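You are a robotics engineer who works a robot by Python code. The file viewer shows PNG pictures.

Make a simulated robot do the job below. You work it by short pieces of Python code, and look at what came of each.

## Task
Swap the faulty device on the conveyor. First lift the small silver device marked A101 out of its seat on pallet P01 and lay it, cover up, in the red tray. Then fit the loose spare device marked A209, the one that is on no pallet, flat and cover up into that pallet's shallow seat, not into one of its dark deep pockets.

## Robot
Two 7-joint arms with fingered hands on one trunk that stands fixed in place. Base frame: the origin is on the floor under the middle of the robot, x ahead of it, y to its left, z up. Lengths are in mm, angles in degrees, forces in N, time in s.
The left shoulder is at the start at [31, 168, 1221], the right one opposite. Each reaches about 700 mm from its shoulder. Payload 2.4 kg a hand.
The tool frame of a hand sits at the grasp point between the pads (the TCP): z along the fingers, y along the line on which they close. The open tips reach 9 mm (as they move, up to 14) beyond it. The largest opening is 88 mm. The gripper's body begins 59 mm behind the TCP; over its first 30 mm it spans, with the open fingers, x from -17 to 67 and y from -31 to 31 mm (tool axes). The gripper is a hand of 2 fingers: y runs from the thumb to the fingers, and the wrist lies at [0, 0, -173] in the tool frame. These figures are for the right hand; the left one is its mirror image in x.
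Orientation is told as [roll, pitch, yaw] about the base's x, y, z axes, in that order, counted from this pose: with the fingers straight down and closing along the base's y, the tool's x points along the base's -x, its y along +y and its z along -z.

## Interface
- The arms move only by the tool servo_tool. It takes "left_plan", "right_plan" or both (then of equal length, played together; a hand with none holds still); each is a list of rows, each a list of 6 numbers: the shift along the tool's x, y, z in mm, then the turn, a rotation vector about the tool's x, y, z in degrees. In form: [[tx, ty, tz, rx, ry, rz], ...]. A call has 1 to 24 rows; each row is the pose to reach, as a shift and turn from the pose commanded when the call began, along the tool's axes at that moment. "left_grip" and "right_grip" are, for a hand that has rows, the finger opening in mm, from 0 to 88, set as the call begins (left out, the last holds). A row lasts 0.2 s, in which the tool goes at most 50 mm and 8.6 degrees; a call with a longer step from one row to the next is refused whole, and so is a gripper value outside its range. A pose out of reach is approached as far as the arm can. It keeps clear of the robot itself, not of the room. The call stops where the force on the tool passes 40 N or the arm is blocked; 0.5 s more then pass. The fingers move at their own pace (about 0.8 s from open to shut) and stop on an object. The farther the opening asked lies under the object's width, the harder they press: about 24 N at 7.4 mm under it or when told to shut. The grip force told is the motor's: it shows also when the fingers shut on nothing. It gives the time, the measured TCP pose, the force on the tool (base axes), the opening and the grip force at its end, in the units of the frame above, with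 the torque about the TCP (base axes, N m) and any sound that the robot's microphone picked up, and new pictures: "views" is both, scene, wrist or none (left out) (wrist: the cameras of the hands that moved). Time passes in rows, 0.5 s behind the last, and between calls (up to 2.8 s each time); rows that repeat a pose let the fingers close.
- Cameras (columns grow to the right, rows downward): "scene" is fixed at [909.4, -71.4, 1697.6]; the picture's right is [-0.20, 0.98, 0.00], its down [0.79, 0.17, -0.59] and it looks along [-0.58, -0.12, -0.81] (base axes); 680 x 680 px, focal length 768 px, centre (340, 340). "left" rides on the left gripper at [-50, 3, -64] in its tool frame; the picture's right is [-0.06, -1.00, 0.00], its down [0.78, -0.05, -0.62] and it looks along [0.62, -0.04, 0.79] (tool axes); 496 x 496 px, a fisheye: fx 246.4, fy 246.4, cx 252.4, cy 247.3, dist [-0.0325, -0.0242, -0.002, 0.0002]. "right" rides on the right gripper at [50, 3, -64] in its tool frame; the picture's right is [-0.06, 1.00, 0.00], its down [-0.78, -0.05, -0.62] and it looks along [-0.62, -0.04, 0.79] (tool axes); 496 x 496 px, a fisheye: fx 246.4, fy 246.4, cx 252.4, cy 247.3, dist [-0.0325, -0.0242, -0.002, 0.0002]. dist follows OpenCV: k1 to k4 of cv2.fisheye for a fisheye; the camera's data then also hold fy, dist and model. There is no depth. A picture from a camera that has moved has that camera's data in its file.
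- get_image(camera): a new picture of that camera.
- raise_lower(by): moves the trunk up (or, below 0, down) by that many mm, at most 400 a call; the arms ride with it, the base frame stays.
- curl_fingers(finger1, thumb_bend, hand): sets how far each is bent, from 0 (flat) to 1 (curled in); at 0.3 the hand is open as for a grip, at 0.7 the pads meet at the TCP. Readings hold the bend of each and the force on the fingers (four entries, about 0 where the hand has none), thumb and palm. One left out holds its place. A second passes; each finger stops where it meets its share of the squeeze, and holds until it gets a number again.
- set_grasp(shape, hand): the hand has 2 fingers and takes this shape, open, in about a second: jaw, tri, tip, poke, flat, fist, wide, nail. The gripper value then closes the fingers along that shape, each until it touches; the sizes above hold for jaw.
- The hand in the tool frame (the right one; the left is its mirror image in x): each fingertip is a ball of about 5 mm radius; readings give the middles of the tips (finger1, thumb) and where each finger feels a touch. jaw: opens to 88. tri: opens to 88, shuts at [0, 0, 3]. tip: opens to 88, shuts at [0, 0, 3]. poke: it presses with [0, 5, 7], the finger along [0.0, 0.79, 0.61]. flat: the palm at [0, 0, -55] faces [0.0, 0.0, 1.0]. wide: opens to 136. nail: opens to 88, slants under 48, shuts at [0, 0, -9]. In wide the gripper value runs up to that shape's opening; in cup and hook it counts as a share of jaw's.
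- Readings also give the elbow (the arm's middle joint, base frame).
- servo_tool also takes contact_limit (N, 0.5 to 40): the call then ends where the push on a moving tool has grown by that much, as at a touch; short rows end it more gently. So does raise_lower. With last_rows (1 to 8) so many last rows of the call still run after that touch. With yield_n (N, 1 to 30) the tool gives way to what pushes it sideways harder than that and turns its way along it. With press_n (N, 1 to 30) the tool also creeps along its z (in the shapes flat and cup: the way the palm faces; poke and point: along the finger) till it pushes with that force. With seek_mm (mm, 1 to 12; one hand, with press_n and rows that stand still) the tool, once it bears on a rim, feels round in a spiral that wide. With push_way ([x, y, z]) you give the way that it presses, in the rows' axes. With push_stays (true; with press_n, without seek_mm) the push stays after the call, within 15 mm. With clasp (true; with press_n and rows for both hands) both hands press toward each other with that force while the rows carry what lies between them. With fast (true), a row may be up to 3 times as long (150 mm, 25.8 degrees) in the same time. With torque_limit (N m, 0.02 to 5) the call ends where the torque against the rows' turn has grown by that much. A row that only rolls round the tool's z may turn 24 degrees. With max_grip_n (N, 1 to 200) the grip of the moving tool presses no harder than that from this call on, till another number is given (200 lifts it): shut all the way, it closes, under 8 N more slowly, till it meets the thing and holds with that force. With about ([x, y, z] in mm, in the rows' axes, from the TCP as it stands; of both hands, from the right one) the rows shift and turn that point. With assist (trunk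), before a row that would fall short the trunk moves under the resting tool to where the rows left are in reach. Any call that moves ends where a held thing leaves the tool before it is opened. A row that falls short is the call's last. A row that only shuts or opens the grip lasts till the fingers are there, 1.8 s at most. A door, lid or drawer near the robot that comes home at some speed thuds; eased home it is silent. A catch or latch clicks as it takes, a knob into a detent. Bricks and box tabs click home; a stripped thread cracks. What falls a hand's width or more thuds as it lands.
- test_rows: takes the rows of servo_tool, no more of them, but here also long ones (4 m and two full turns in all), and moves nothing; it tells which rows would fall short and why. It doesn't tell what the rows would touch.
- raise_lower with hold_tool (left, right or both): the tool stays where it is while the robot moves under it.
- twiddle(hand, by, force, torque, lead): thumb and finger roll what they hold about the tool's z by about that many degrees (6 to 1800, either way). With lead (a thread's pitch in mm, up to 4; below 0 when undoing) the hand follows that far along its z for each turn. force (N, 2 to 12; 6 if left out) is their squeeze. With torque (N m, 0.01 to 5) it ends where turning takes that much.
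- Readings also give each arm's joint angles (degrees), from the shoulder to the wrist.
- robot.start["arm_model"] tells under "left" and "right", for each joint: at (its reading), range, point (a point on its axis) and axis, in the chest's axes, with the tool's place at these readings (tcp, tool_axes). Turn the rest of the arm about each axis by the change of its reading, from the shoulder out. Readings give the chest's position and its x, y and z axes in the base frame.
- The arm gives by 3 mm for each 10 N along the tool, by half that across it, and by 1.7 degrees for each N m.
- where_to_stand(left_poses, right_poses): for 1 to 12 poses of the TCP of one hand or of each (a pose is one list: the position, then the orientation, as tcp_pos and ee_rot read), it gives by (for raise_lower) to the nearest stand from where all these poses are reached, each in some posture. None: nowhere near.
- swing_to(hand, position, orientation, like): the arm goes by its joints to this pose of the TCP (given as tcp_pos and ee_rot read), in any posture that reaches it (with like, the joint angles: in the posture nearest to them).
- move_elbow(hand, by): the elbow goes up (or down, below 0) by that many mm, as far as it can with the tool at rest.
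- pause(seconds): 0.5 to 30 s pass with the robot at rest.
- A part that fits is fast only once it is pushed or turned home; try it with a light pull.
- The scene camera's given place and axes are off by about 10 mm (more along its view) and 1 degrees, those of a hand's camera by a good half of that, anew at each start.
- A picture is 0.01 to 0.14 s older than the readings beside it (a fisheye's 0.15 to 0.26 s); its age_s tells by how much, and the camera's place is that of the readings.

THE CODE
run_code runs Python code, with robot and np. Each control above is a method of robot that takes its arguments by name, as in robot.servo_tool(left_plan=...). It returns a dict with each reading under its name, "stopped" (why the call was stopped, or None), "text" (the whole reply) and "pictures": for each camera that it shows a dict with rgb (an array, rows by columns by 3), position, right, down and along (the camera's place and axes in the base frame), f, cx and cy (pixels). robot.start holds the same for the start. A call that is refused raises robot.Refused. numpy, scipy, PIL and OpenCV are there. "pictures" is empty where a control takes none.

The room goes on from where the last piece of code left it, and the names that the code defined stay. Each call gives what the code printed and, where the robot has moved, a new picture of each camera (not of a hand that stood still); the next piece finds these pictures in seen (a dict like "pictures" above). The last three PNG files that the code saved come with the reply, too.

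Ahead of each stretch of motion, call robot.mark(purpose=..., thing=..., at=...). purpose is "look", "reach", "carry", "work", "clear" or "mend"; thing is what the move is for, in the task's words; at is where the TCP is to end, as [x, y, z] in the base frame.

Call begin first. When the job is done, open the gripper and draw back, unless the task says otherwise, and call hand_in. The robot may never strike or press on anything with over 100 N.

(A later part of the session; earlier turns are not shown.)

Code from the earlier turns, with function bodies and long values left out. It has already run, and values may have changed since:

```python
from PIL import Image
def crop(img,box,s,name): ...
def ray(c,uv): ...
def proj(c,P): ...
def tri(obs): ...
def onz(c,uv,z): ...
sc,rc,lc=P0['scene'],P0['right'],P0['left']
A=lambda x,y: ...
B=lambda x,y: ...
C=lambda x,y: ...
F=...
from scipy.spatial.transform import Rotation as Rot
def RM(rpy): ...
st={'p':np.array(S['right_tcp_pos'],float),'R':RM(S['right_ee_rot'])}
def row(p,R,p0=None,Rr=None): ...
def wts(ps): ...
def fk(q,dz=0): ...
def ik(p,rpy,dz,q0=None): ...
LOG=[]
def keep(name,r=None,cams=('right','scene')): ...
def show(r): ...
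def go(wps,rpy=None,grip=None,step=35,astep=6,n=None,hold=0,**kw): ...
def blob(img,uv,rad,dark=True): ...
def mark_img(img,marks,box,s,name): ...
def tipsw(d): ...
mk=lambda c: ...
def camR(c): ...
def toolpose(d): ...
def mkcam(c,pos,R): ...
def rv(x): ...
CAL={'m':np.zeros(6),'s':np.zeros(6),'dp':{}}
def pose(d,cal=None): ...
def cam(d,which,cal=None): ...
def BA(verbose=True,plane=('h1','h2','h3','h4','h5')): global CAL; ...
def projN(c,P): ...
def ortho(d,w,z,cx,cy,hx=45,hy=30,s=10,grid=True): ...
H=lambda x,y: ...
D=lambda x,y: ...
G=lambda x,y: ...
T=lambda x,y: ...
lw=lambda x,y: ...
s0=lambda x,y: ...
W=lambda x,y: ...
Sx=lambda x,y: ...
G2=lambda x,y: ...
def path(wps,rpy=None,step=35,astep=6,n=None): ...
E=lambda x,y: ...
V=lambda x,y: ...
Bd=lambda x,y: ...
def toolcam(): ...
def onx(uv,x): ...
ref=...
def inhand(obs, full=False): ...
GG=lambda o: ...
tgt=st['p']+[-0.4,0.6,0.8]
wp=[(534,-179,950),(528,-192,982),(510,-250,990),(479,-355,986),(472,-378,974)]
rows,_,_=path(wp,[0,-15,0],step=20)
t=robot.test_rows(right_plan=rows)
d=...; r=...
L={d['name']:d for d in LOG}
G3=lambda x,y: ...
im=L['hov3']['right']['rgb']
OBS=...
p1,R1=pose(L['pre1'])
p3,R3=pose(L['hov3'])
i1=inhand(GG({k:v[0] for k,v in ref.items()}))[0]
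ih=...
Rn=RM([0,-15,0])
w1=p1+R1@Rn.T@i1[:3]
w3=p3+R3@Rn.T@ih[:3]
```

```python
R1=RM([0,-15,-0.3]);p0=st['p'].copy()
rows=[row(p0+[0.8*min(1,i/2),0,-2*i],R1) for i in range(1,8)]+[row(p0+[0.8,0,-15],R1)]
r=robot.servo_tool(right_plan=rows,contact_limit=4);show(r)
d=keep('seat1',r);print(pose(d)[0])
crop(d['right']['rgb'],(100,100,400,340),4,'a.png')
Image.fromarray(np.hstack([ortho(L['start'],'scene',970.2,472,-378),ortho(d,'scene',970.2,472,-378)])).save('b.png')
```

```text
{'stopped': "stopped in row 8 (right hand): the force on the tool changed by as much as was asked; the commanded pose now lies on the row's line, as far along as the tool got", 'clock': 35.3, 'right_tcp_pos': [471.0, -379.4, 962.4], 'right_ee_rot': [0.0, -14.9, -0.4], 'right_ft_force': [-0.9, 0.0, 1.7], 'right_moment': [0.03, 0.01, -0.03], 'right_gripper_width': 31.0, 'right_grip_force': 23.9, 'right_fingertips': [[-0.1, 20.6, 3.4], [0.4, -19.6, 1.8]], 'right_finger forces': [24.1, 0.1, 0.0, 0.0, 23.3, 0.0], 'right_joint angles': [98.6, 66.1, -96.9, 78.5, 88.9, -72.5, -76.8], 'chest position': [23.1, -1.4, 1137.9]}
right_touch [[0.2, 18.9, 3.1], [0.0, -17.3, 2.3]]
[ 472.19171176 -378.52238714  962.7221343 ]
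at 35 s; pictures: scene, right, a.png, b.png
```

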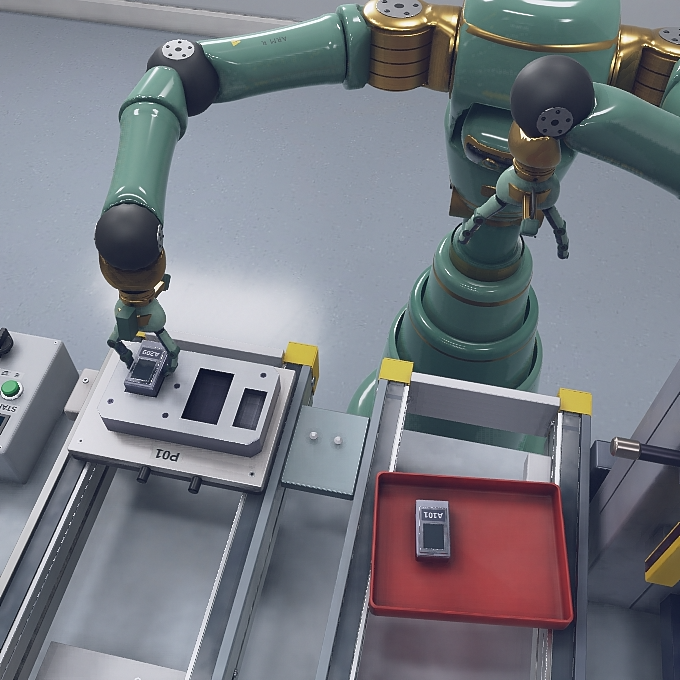

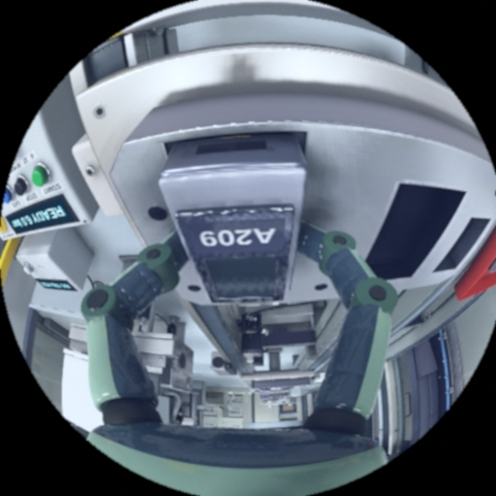

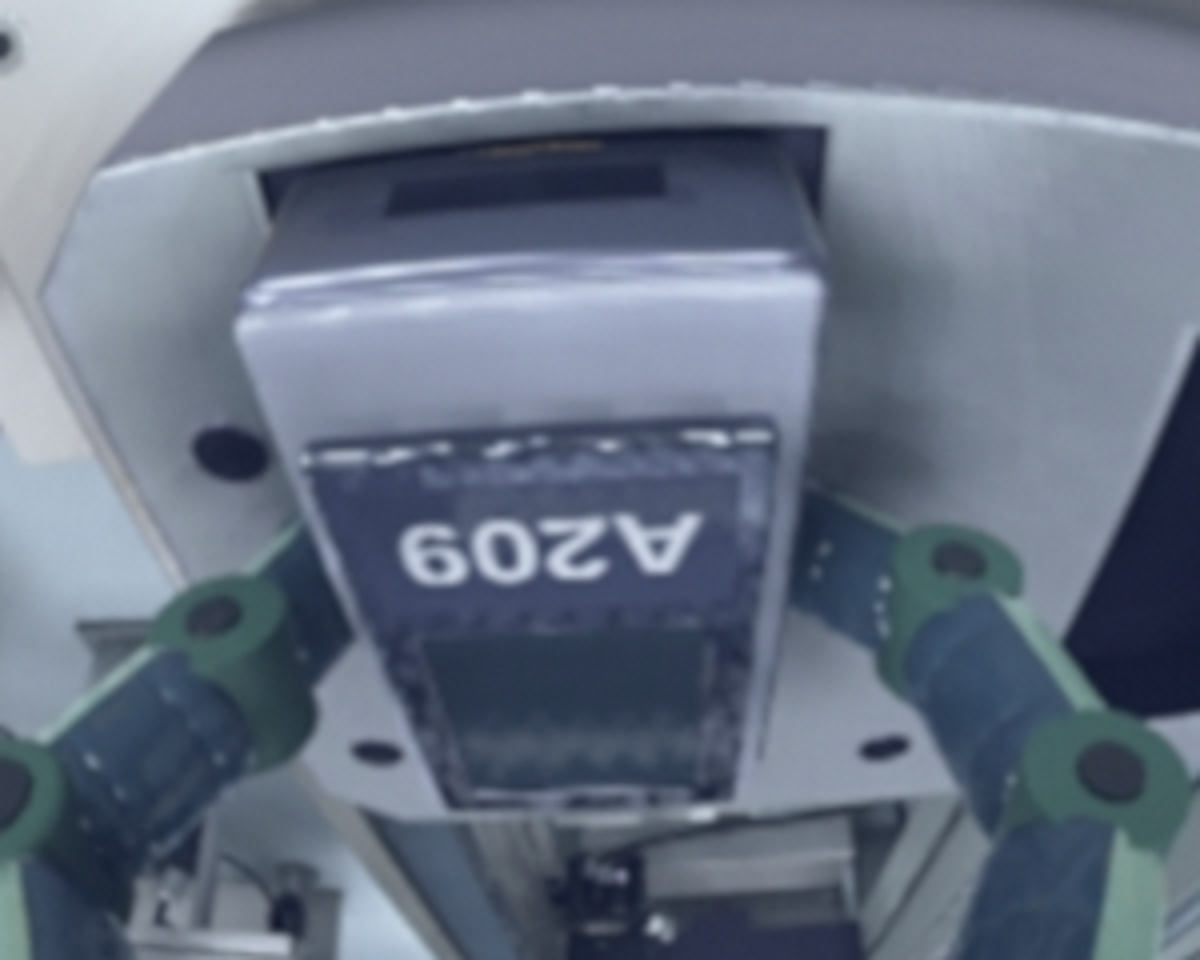

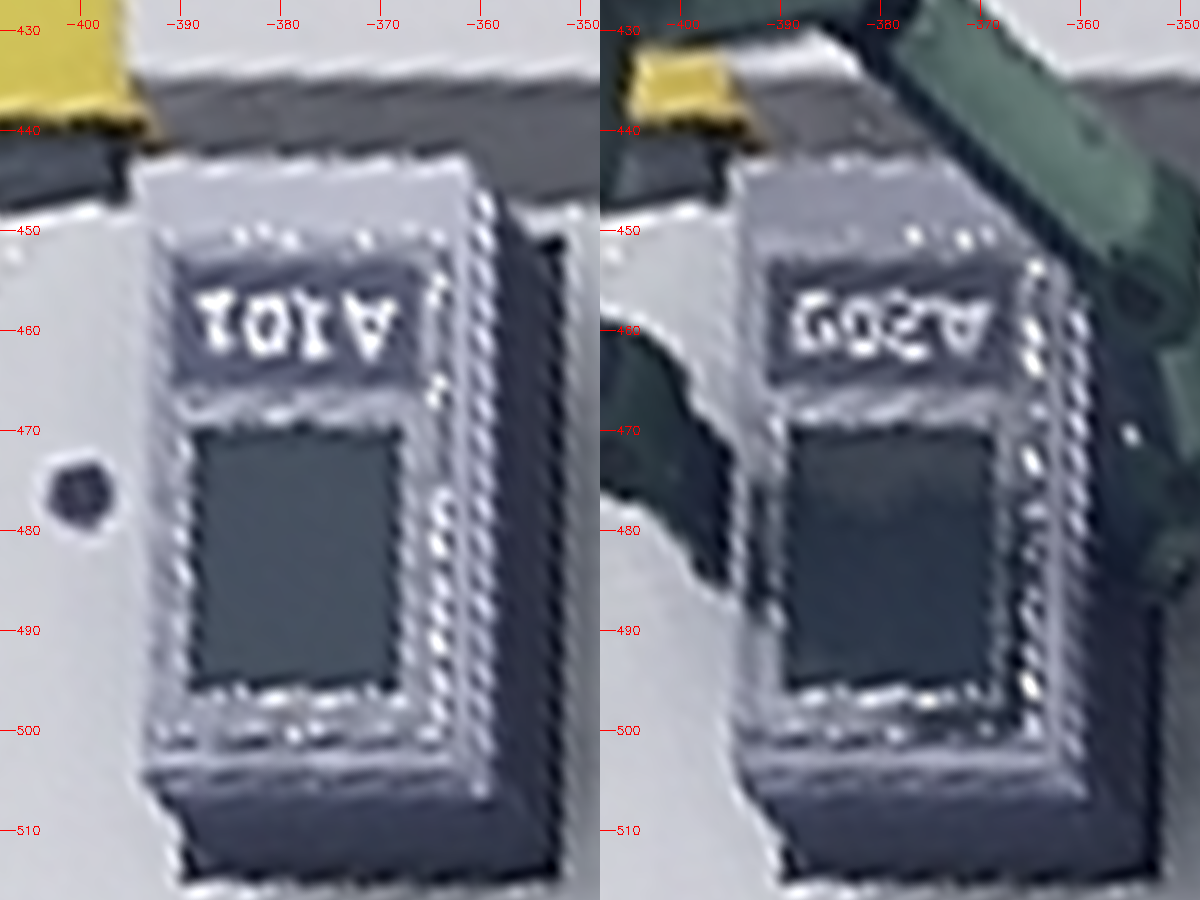

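```python
st['p']=np.array([472.8,-378,962.3]);st['R']=R1
robot.mark(purpose='clear',thing='spare device A209 in the seat',at=[430,-378,1075])
r=robot.servo_tool(right_plan=[[0]*6],right_grip=52);show(r)
r=go([(470,-378,995),(430,-378,1075)],grip=70,step=28)
d=keep('end',r)
crop(d['right']['rgb'],(150,80,370,260),5,'a.png')
Image.fromarray(np.hstack([ortho(L['start'],'scene',970.2,472,-378),ortho(d,'scene',970.2,472,-378)])).save('b.png')
crop(d['scene']['rgb'],(0,300,620,660),2,'c.png')
for k in ['h1','h2','h3','h4','h5']: print(k,(blob(d['scene']['rgb'],F[k][0][1],5)-blob(sc['rgb'],F[k][0][1],5)).round(2))
```

```text
{'stopped': None, 'clock': 36.8, 'right_tcp_pos': [471.0, -379.7, 962.1], 'right_ee_rot': [-0.1, -14.9, -0.4], 'right_ft_force': [0.8, -0.2, 2.1], 'right_moment': [0.03, 0.04, 0.0], 'right_gripper_width': 58.2, 'right_grip_force': 17.2, 'right_fingertips': [[0.0, 35.0, 3.6], [0.5, -30.2, 2.5]], 'right_finger forces': [1.3, 0.0, 0.0, 0.1, 0.0, 0.0], 'right_joint angles': [98.6, 66.1, -97.0, 78.6, 88.8, -72.5, -76.7], 'chest position': [23.3, -1.6, 1137.9]}
right_touch [[3.3, 37.3, 9.2], None]
{'stopped': None, 'clock': 38.7, 'right_tcp_pos': [429.8, -376.7, 1074.0], 'right_ee_rot': [0.0, -14.9, -0.4], 'right_ft_force': [0.0, 0.2, -0.4], 'right_moment': [0.02, 0.02, -0.01], 'right_gripper_width': 69.2, 'right_grip_force': 0.2, 'right_fingertips': [[0.0, 40.6, 3.0], [0.0, -41.3, 2.9]], 'right_finger forces': [0.0, 0.0, 0.0, 0.0, 0.0, 0.1], 'right_joint angles': [111.1, 72.0, -89.0, 87.9, 90.3, -92.5, -73.8], 'chest position': [23.1, -1.7, 1137.9]}
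h1 [0.64 0.43]
h2 [0.01 0.  ]
h3 [0.03 0.02]
h4 [ 0.01 -0.01]
h5 [0.01 0.01]
at 39 s; pictures: scene, right, a.png, b.png, c.png
```

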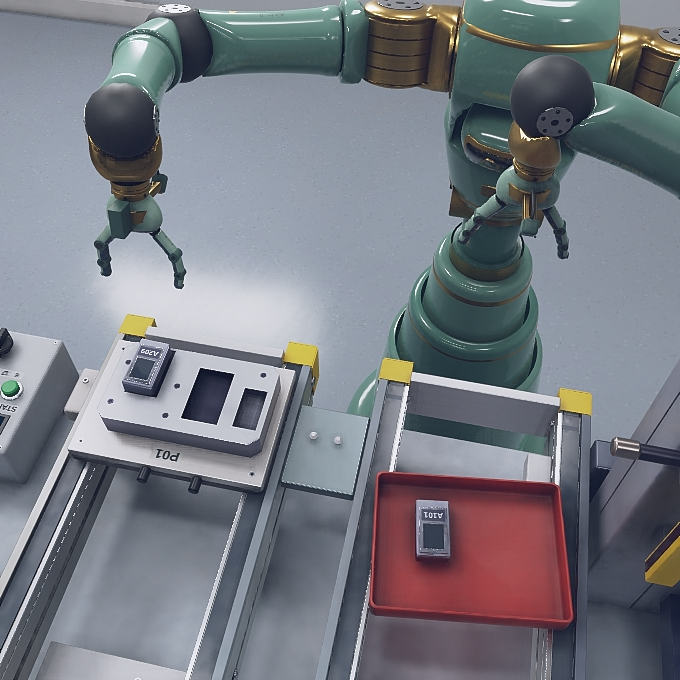

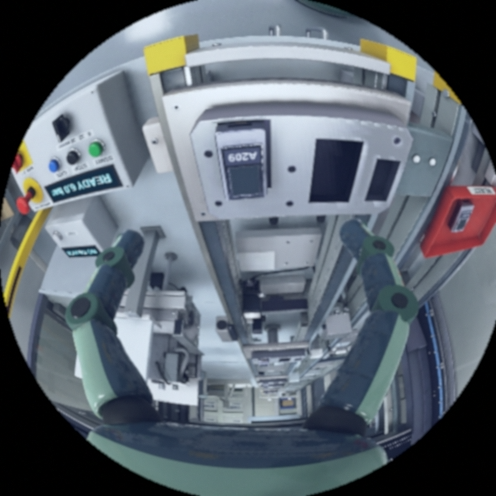

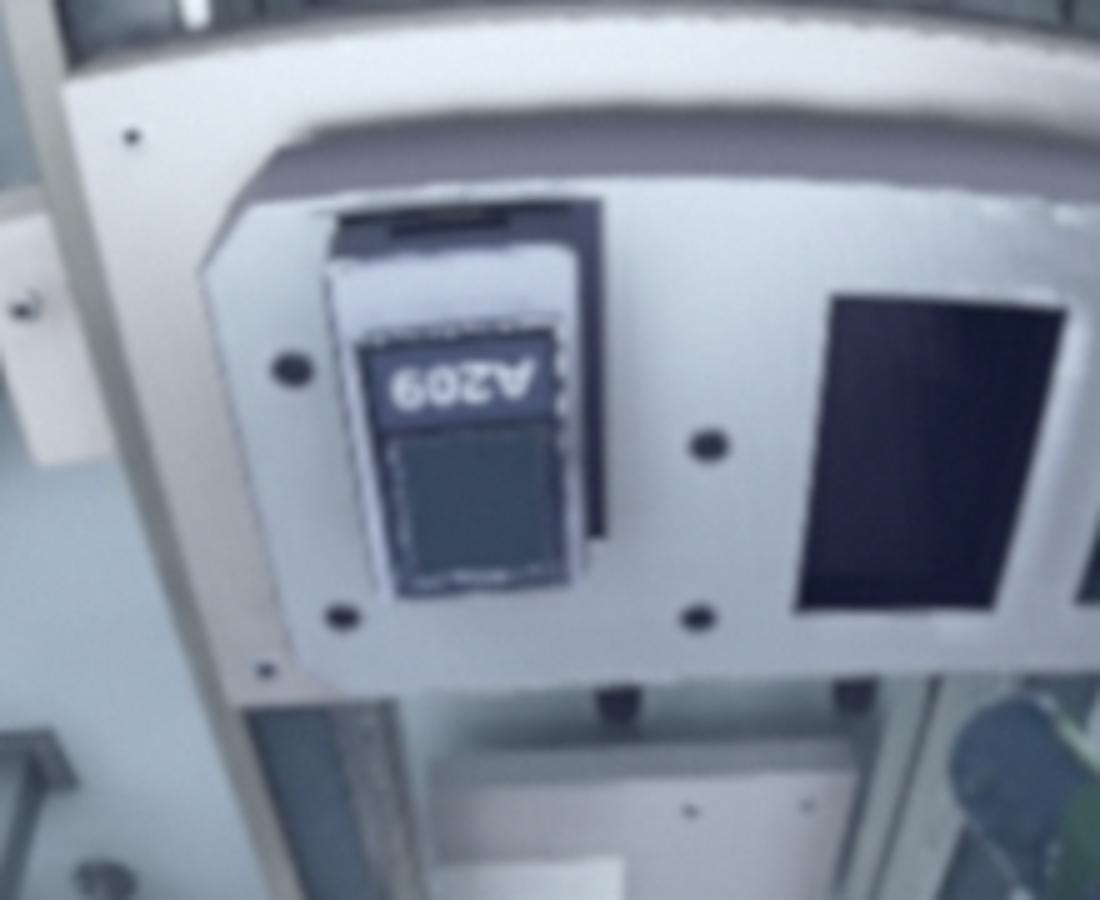

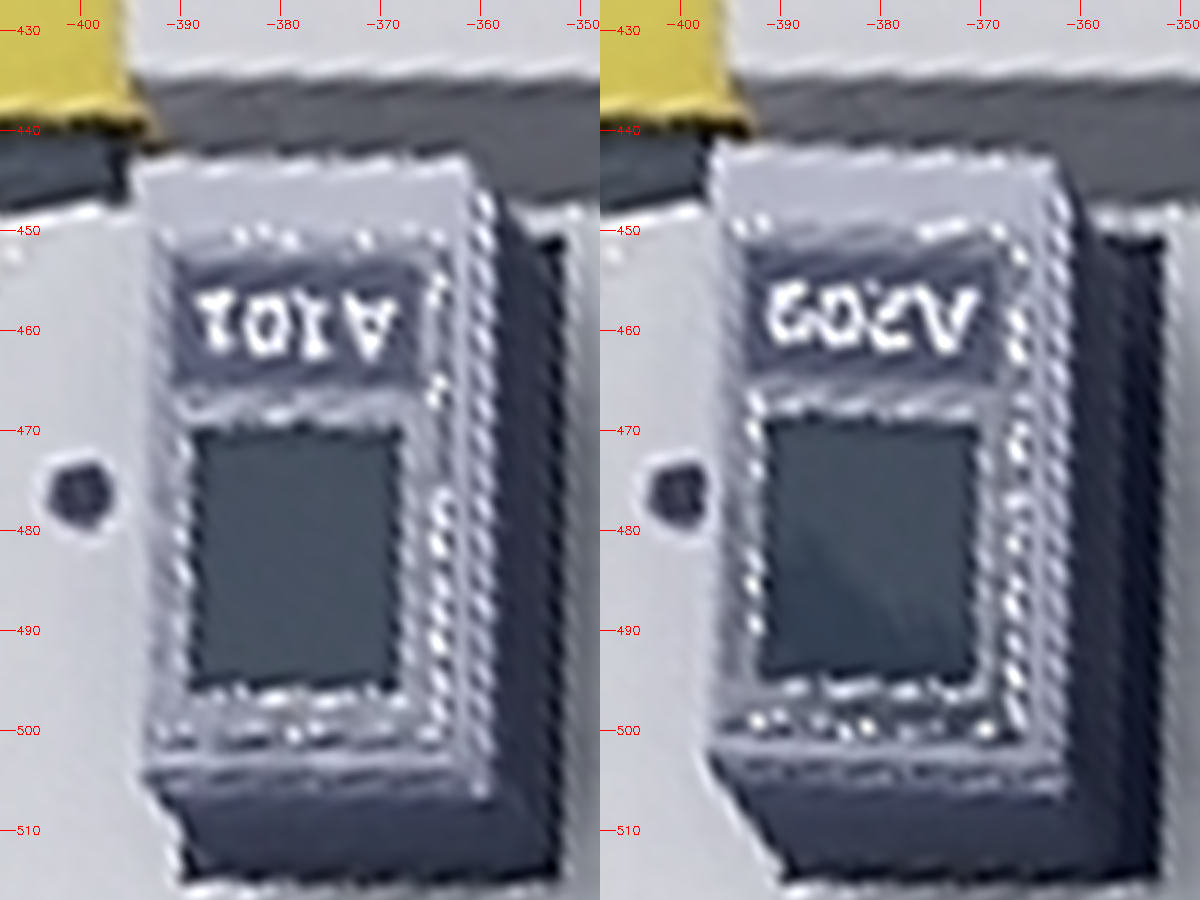

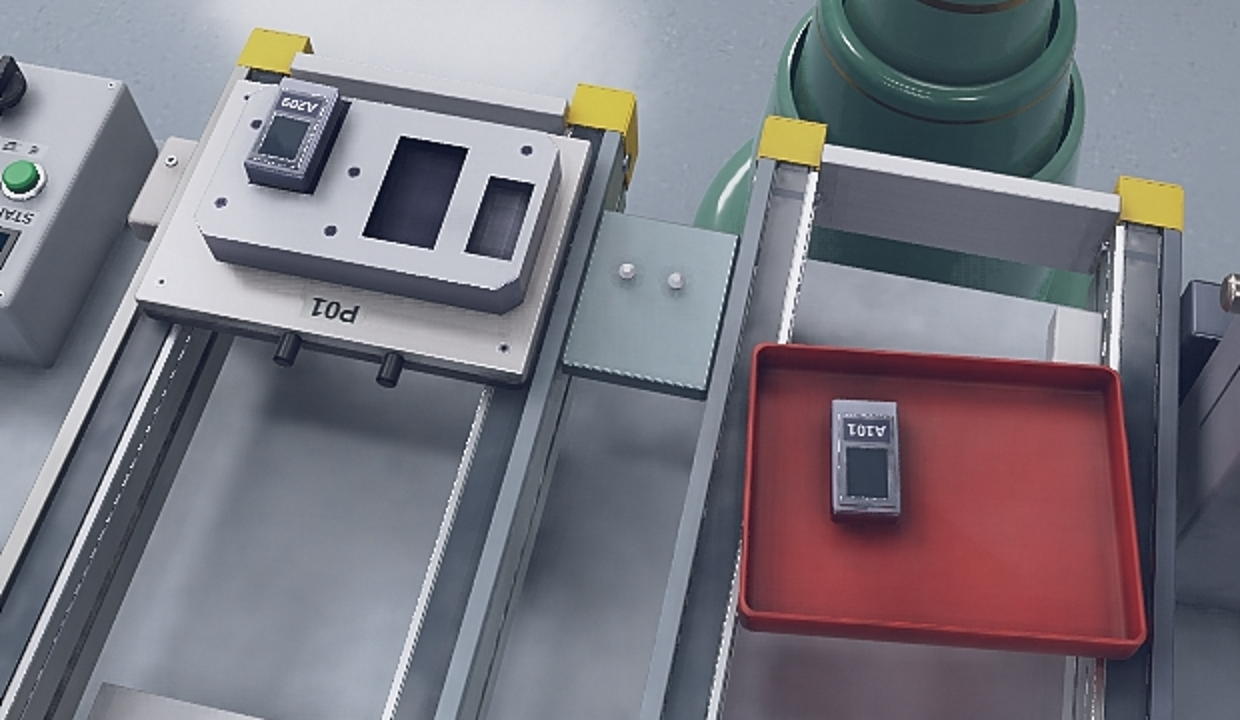

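```python
d=keep('end2',r);L={x['name']:x for x in LOG}
im=d['right']['rgb'];K=lambda x,y:(150+x/5-.5,80+y/5-.5)
for k,uv,rad in [('h1',K(292,369),6),('h2',K(342,617),5.5),('h3',K(709,445),6),('h4',K(698,618),5.5),('h5',(397.5,141),6),('b1',K(131,136),3.5)]:
    OBS.append(('end2','right',k,blob(im,uv,rad),.4))
BA(verbose=False,plane=('h1','h2','h3','h4','h5','s_nr','s_nl'))
print(CAL['dp']['end2'].round(2))
Image.fromarray(np.vstack([np.hstack([ortho(L['hov1'],'right',970.2,472,-378,hx=40,s=8),ortho(d,'right',970.2,472,-378,hx=40,s=8)]),np.hstack([ortho(L['start'],'scene',970.2,472,-378,hx=40,s=8),ortho(d,'scene',970.2,472,-378,hx=40,s=8)])])).save('a.png')
Image.fromarray(np.hstack([ortho(L['hov1'],'right',952.3,472,-378),ortho(d,'right',952.3,472,-378)])).save('b.png')
a=Image.fromarray(sc['rgb']).crop((115,335,185,405)).resize((700,700),Image.BICUBIC);b=Image.fromarray(d['scene']['rgb']).crop((115,335,185,405)).resize((700,700),Image.BICUBIC)
Image.fromarray(np.hstack([a,b])).save('c.png')
```

```text
[-0.23 -0.32  0.14 -0.03  0.01  0.  ]
at 39 s; pictures: a.png, b.png, c.png
```

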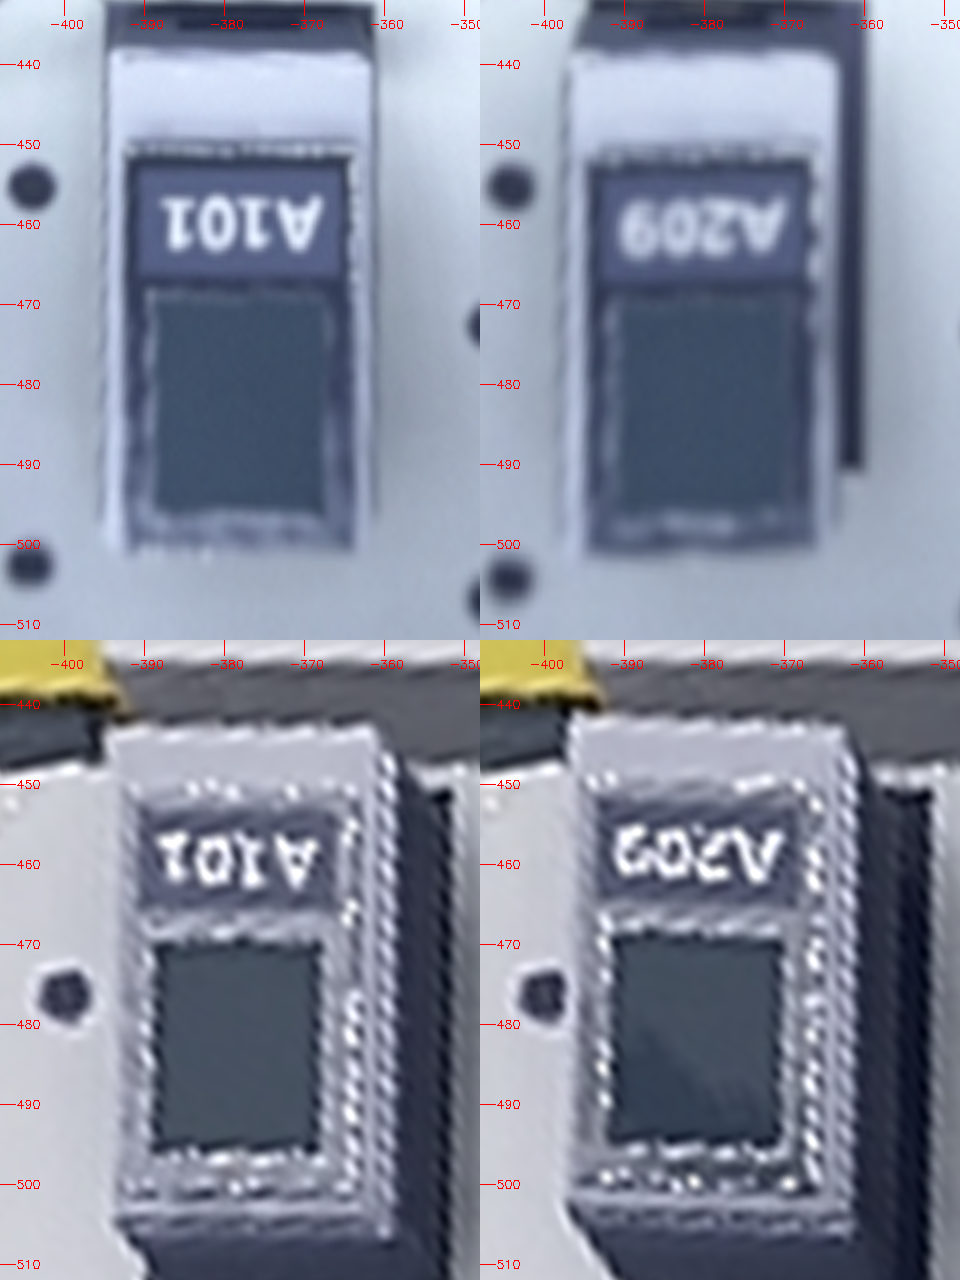

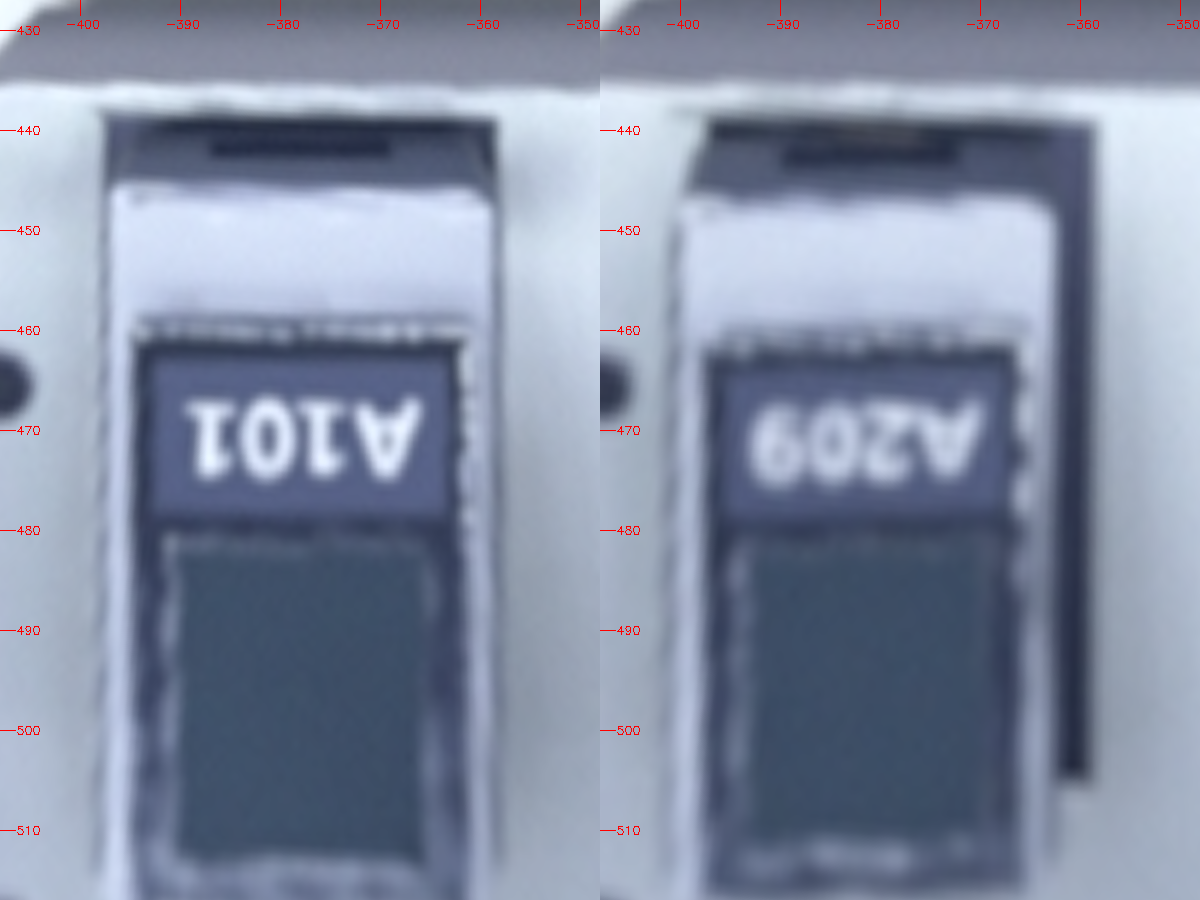

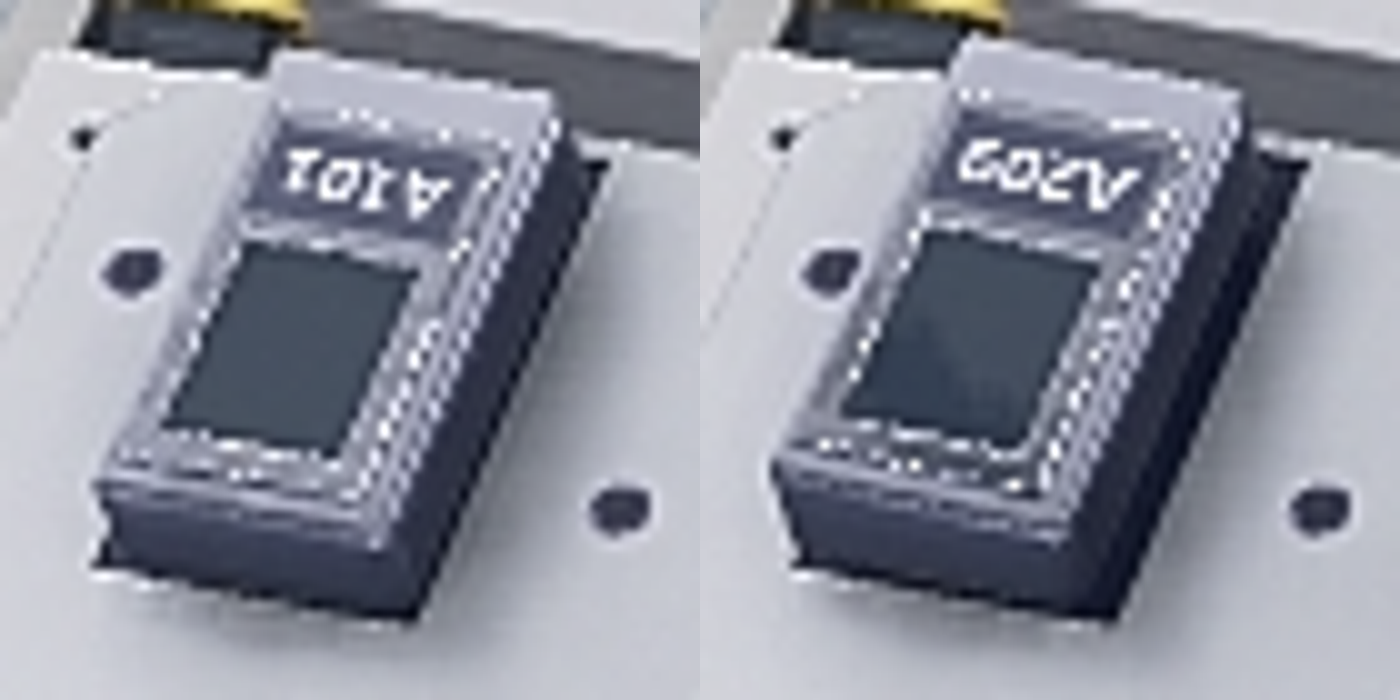

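```python
robot.mark(purpose='mend',thing='spare device A209 on the rim of its seat',at=[471.3,-377.3,966.3])
r=go([(466,-376.8,1000),(471.5,-376.5,966.3)],[0,-15,-0.2],grip=52,step=20)
d=keep('pre4',r);print(pose(d)[0])
crop(d['right']['rgb'],(100,100,400,340),4,'a.png')
crop(d['scene']['rgb'],(90,300,210,420),8,'b.png')
```

```text
{'stopped': None, 'clock': 41.0, 'right_tcp_pos': [469.7, -378.1, 965.2], 'right_ee_rot': [0.0, -14.9, -0.4], 'right_ft_force': [-0.7, 0.3, -0.1], 'right_moment': [0.01, -0.01, -0.01], 'right_gripper_width': 50.2, 'right_grip_force': 0.1, 'right_fingertips': [[0.3, 30.6, 2.5], [0.2, -30.7, 3.7]], 'right_finger forces': [0.0, 0.0, 0.0, 0.1, 0.0, 0.0], 'right_joint angles': [95.4, 66.3, -92.9, 78.8, 87.3, -73.5, -76.5], 'chest position': [24.3, -1.0, 1141.3]}
[ 471.18305884 -378.32847585  965.03318579]
at 41 s; pictures: scene, right, a.png, b.png
```

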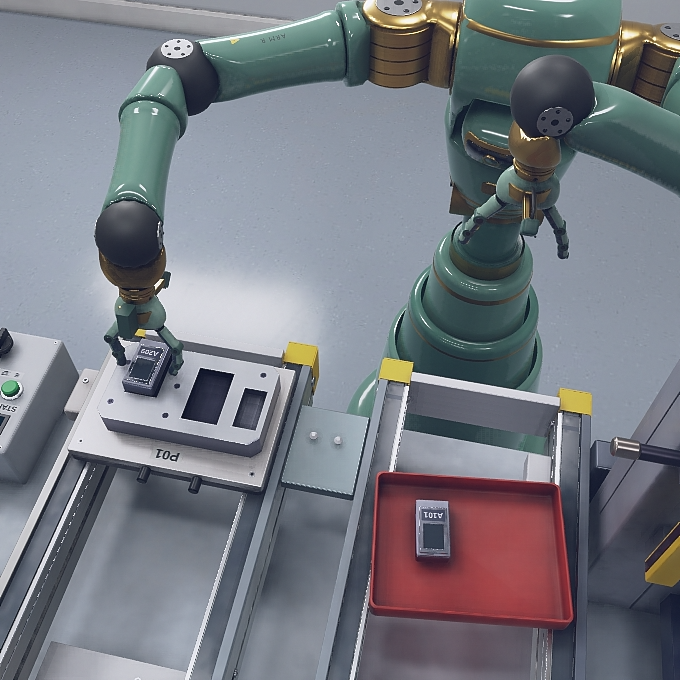

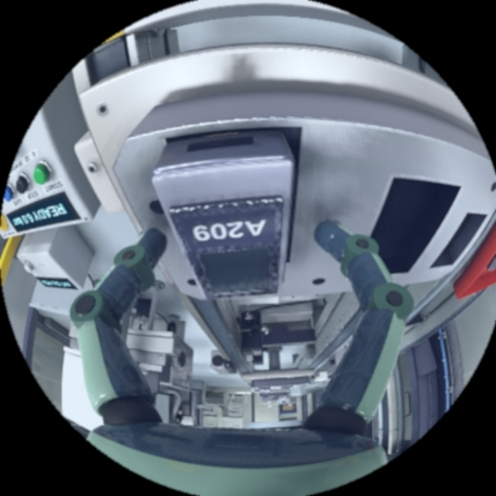

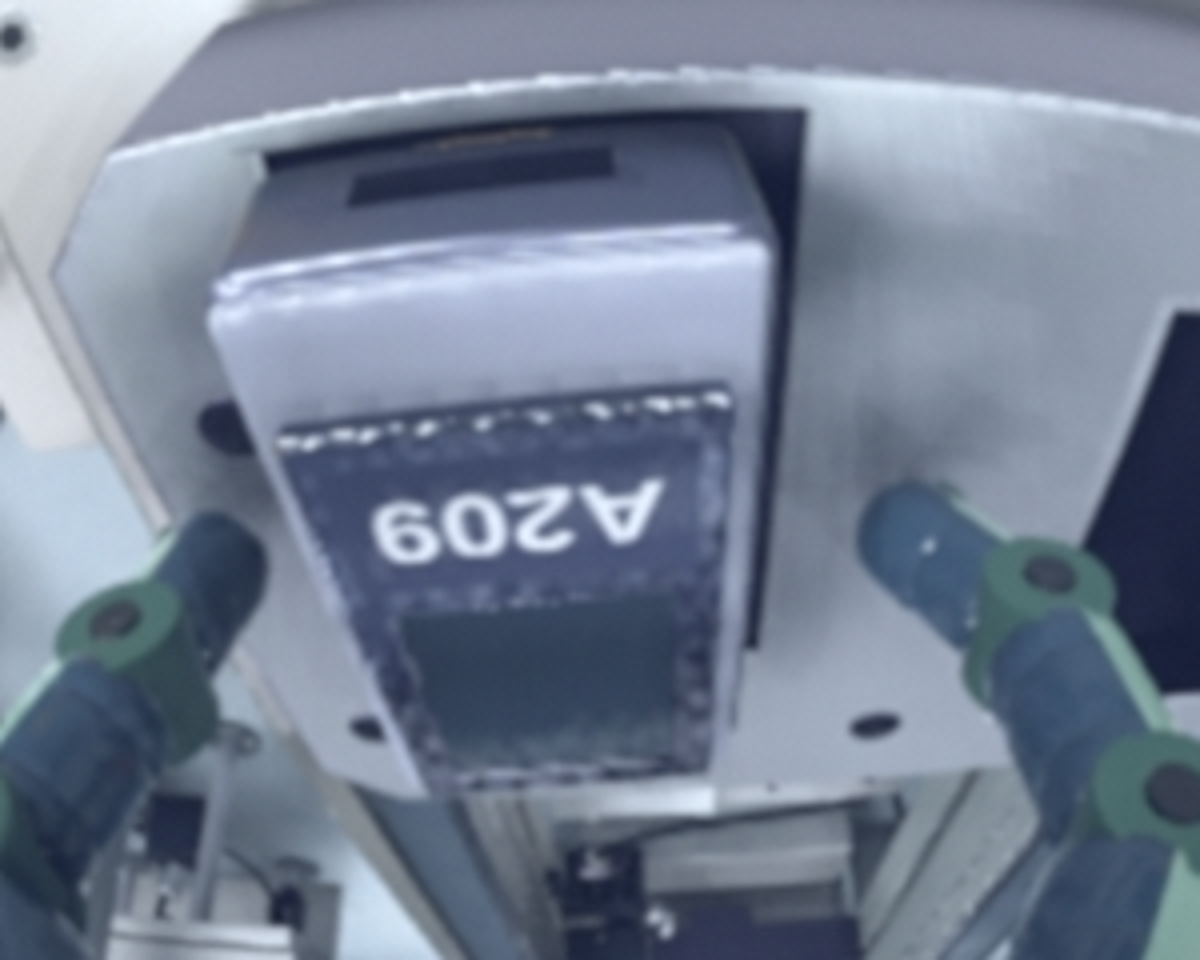

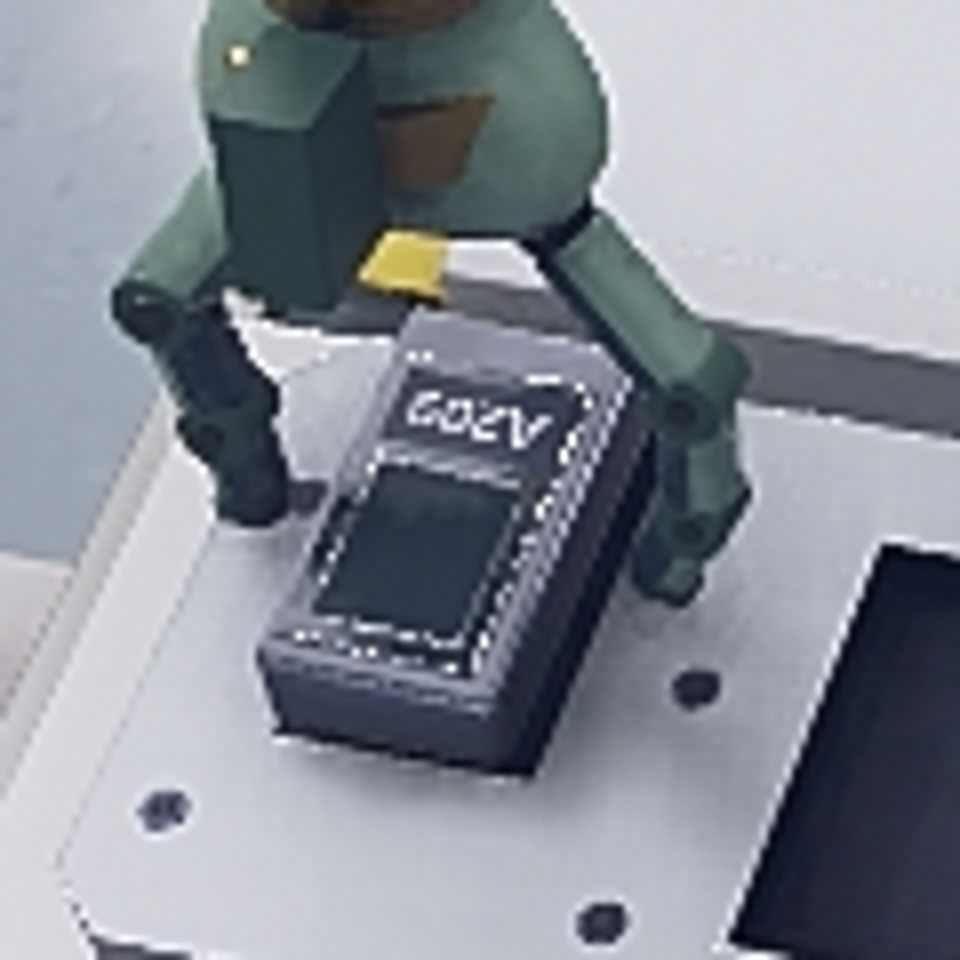

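```python
tgt=st['p']+[0.3,1.1,0.6]
r=robot.servo_tool(right_plan=[row(tgt,st['R'])]*5,right_grip=33,max_grip_n=3);show(r);st['p']=tgt
d=keep('nudge',r);print(pose(d)[0])
crop(d['right']['rgb'],(100,100,400,340),4,'a.png')
Image.fromarray(np.hstack([ortho(L['start'],'scene',970.2,472,-378),ortho(d,'scene',970.2,472,-378)])).save('b.png')
```

```text
{'stopped': None, 'clock': 42.2, 'right_tcp_pos': [471.6, -376.6, 966.6], 'right_ee_rot': [0.0, -14.9, -0.4], 'right_ft_force': [0.2, -0.1, 0.3], 'right_moment': [-0.01, 0.0, 0.02], 'right_gripper_width': 33.9, 'right_grip_force': 2.9, 'right_fingertips': [[-0.7, 21.3, 3.7], [0.4, -22.1, 3.8]], 'right_finger forces': [2.4, 0.1, 0.1, 0.1, 2.2, 0.0], 'right_joint angles': [95.5, 66.1, -92.8, 79.0, 87.2, -73.6, -76.2], 'chest position': [24.4, -1.0, 1141.3]}
right_touch [[0.7, 18.8, 3.0], [0.1, -18.1, 2.8]]
[ 472.26464995 -376.96548434  965.98467381]
at 42 s; pictures: scene, right, a.png, b.png
```

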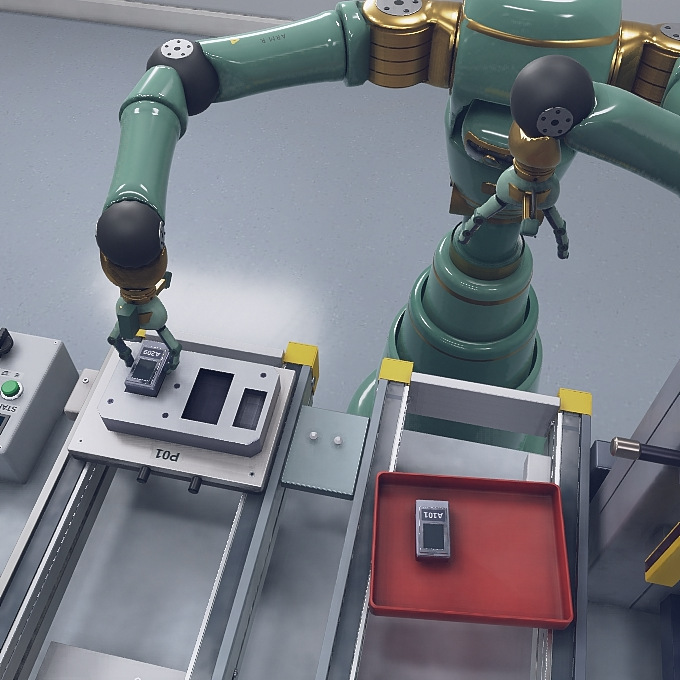

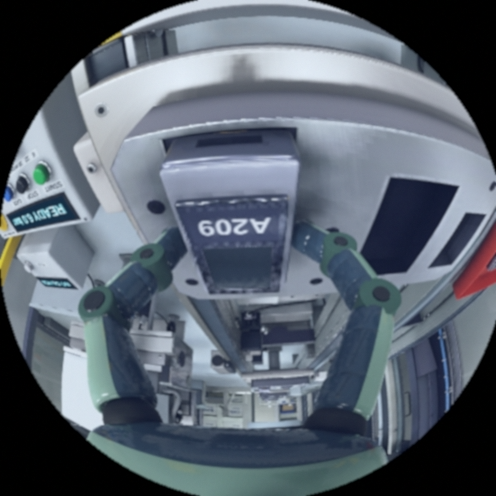

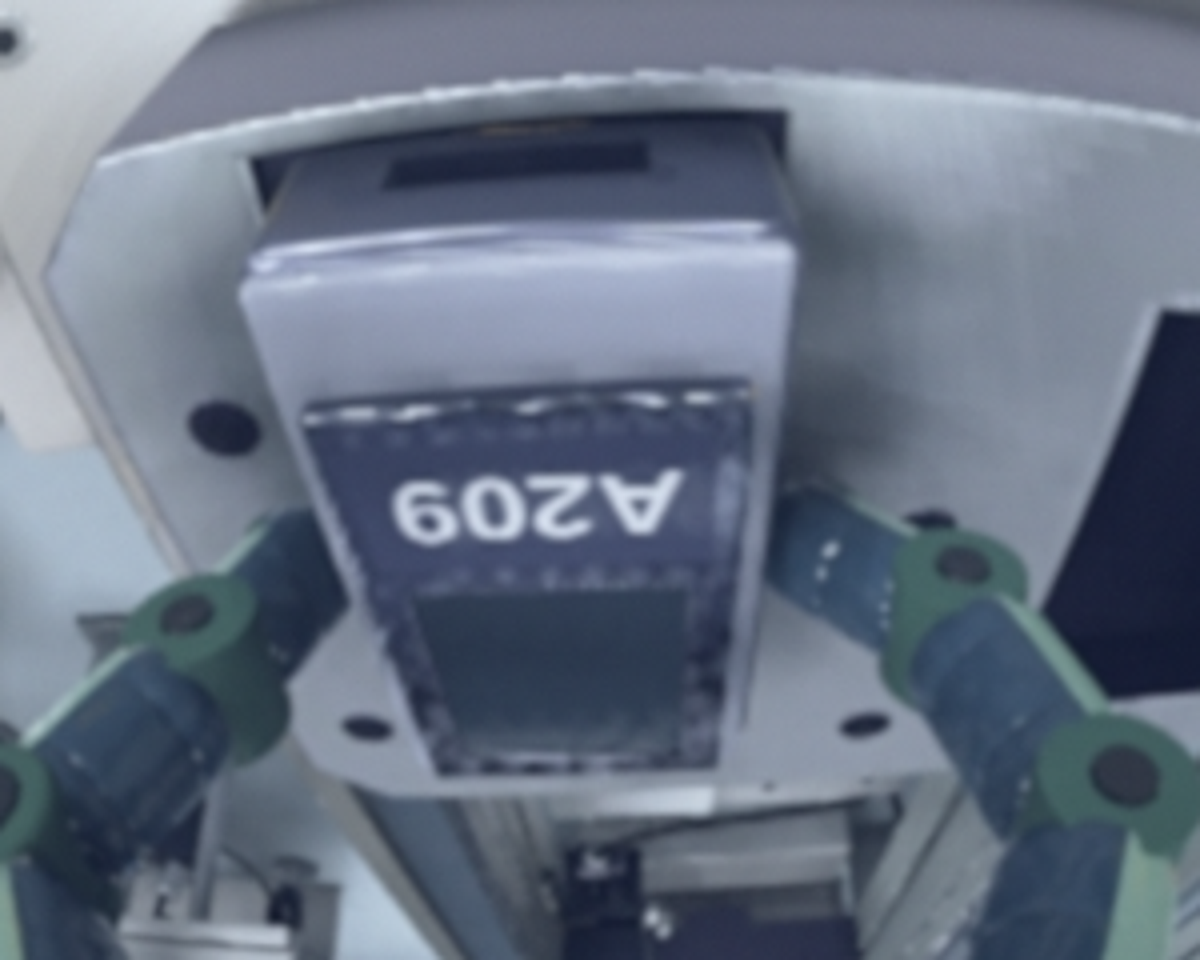

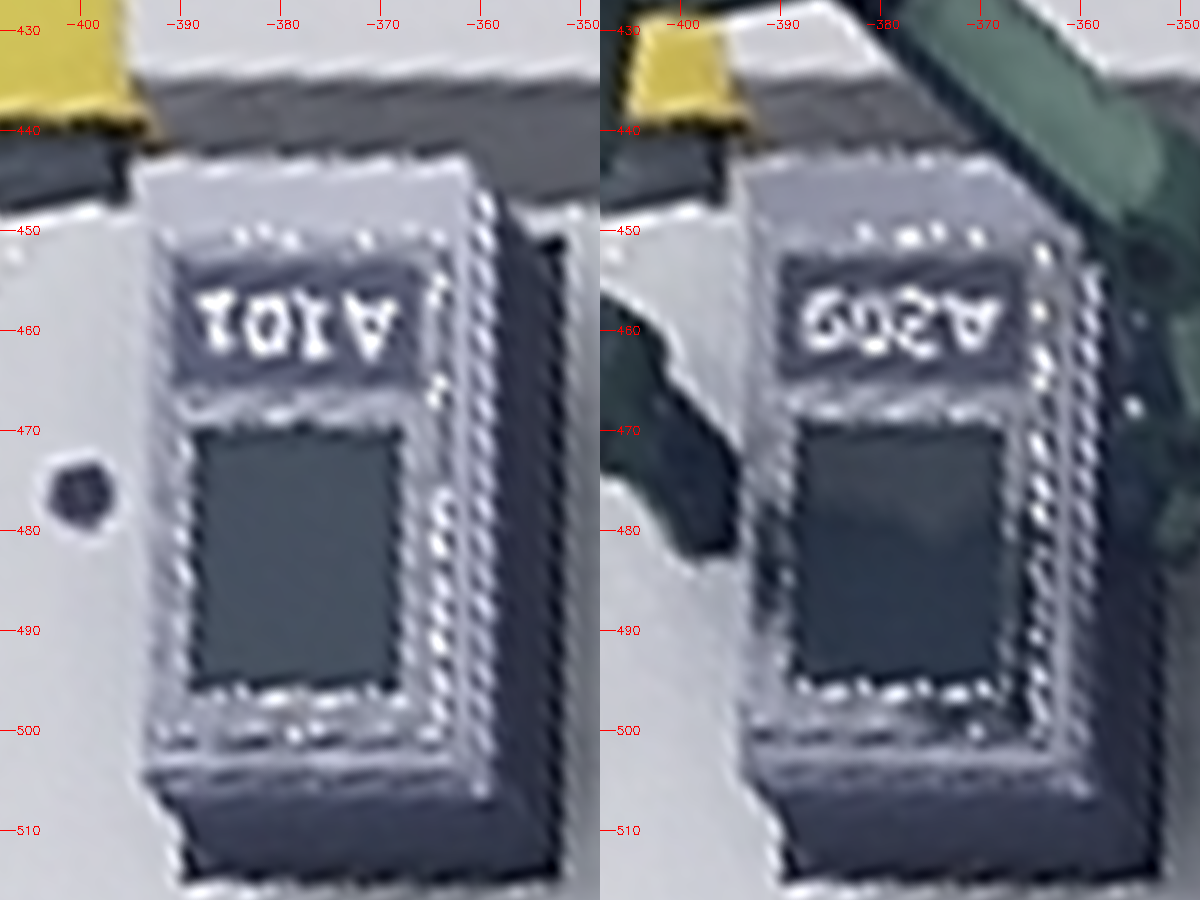

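```python
robot.mark(purpose='clear',thing='spare device A209 in the seat',at=[430,-377,1075])
r=robot.servo_tool(right_plan=[[0]*6],right_grip=46);show(r)
r=go([(469,-375.6,998),(430,-377,1075)],grip=70,step=28)
d=keep('end3',r)
crop(d['right']['rgb'],(150,80,370,260),5,'a.png')
Image.fromarray(np.hstack([ortho(L['start'],'scene',970.2,472,-378),ortho(d,'scene',970.2,472,-378)])).save('b.png')
crop(d['scene']['rgb'],(0,300,620,660),2,'c.png')
for k in ['h1','h2','h3','h4','h5']: print(k,(blob(d['scene']['rgb'],F[k][0][1],5)-blob(sc['rgb'],F[k][0][1],5)).round(2))
```

```text
{'stopped': None, 'clock': 43.3, 'right_tcp_pos': [471.6, -376.6, 966.6], 'right_ee_rot': [0.0, -14.9, -0.4], 'right_ft_force': [0.9, -0.7, 1.0], 'right_moment': [0.01, 0.0, 0.03], 'right_gripper_width': 43.6, 'right_grip_force': 0.2, 'right_fingertips': [[-0.1, 27.9, 3.3], [0.7, -28.1, 3.3]], 'right_finger forces': [0.0, 0.0, 0.1, 0.0, 0.0, 0.1], 'right_joint angles': [95.5, 66.1, -92.8, 79.0, 87.2, -73.6, -76.2], 'chest position': [24.3, -1.0, 1141.3]}
{'stopped': None, 'clock': 45.1, 'right_tcp_pos': [429.1, -376.7, 1073.1], 'right_ee_rot': [0.0, -14.9, -0.4], 'right_ft_force': [-0.5, -0.6, 0.2], 'right_moment': [0.03, 0.0, -0.01], 'right_gripper_width': 68.2, 'right_grip_force': 0.2, 'right_fingertips': [[0.0, 39.9, 3.3], [0.5, -40.3, 2.7]], 'right_finger forces': [0.0, 0.0, 0.0, 0.0, 0.0, 0.0], 'right_joint angles': [107.1, 72.1, -85.3, 88.1, 89.1, -92.5, -73.6], 'chest position': [24.1, -1.0, 1141.3]}
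h1 [ 0.01 -0.  ]
h2 [ 0. -0.]
h3 [0.01 0.01]
h4 [ 0.01 -0.01]
h5 [-0.    0.01]
at 45 s; pictures: scene, right, a.png, b.png, c.png
```

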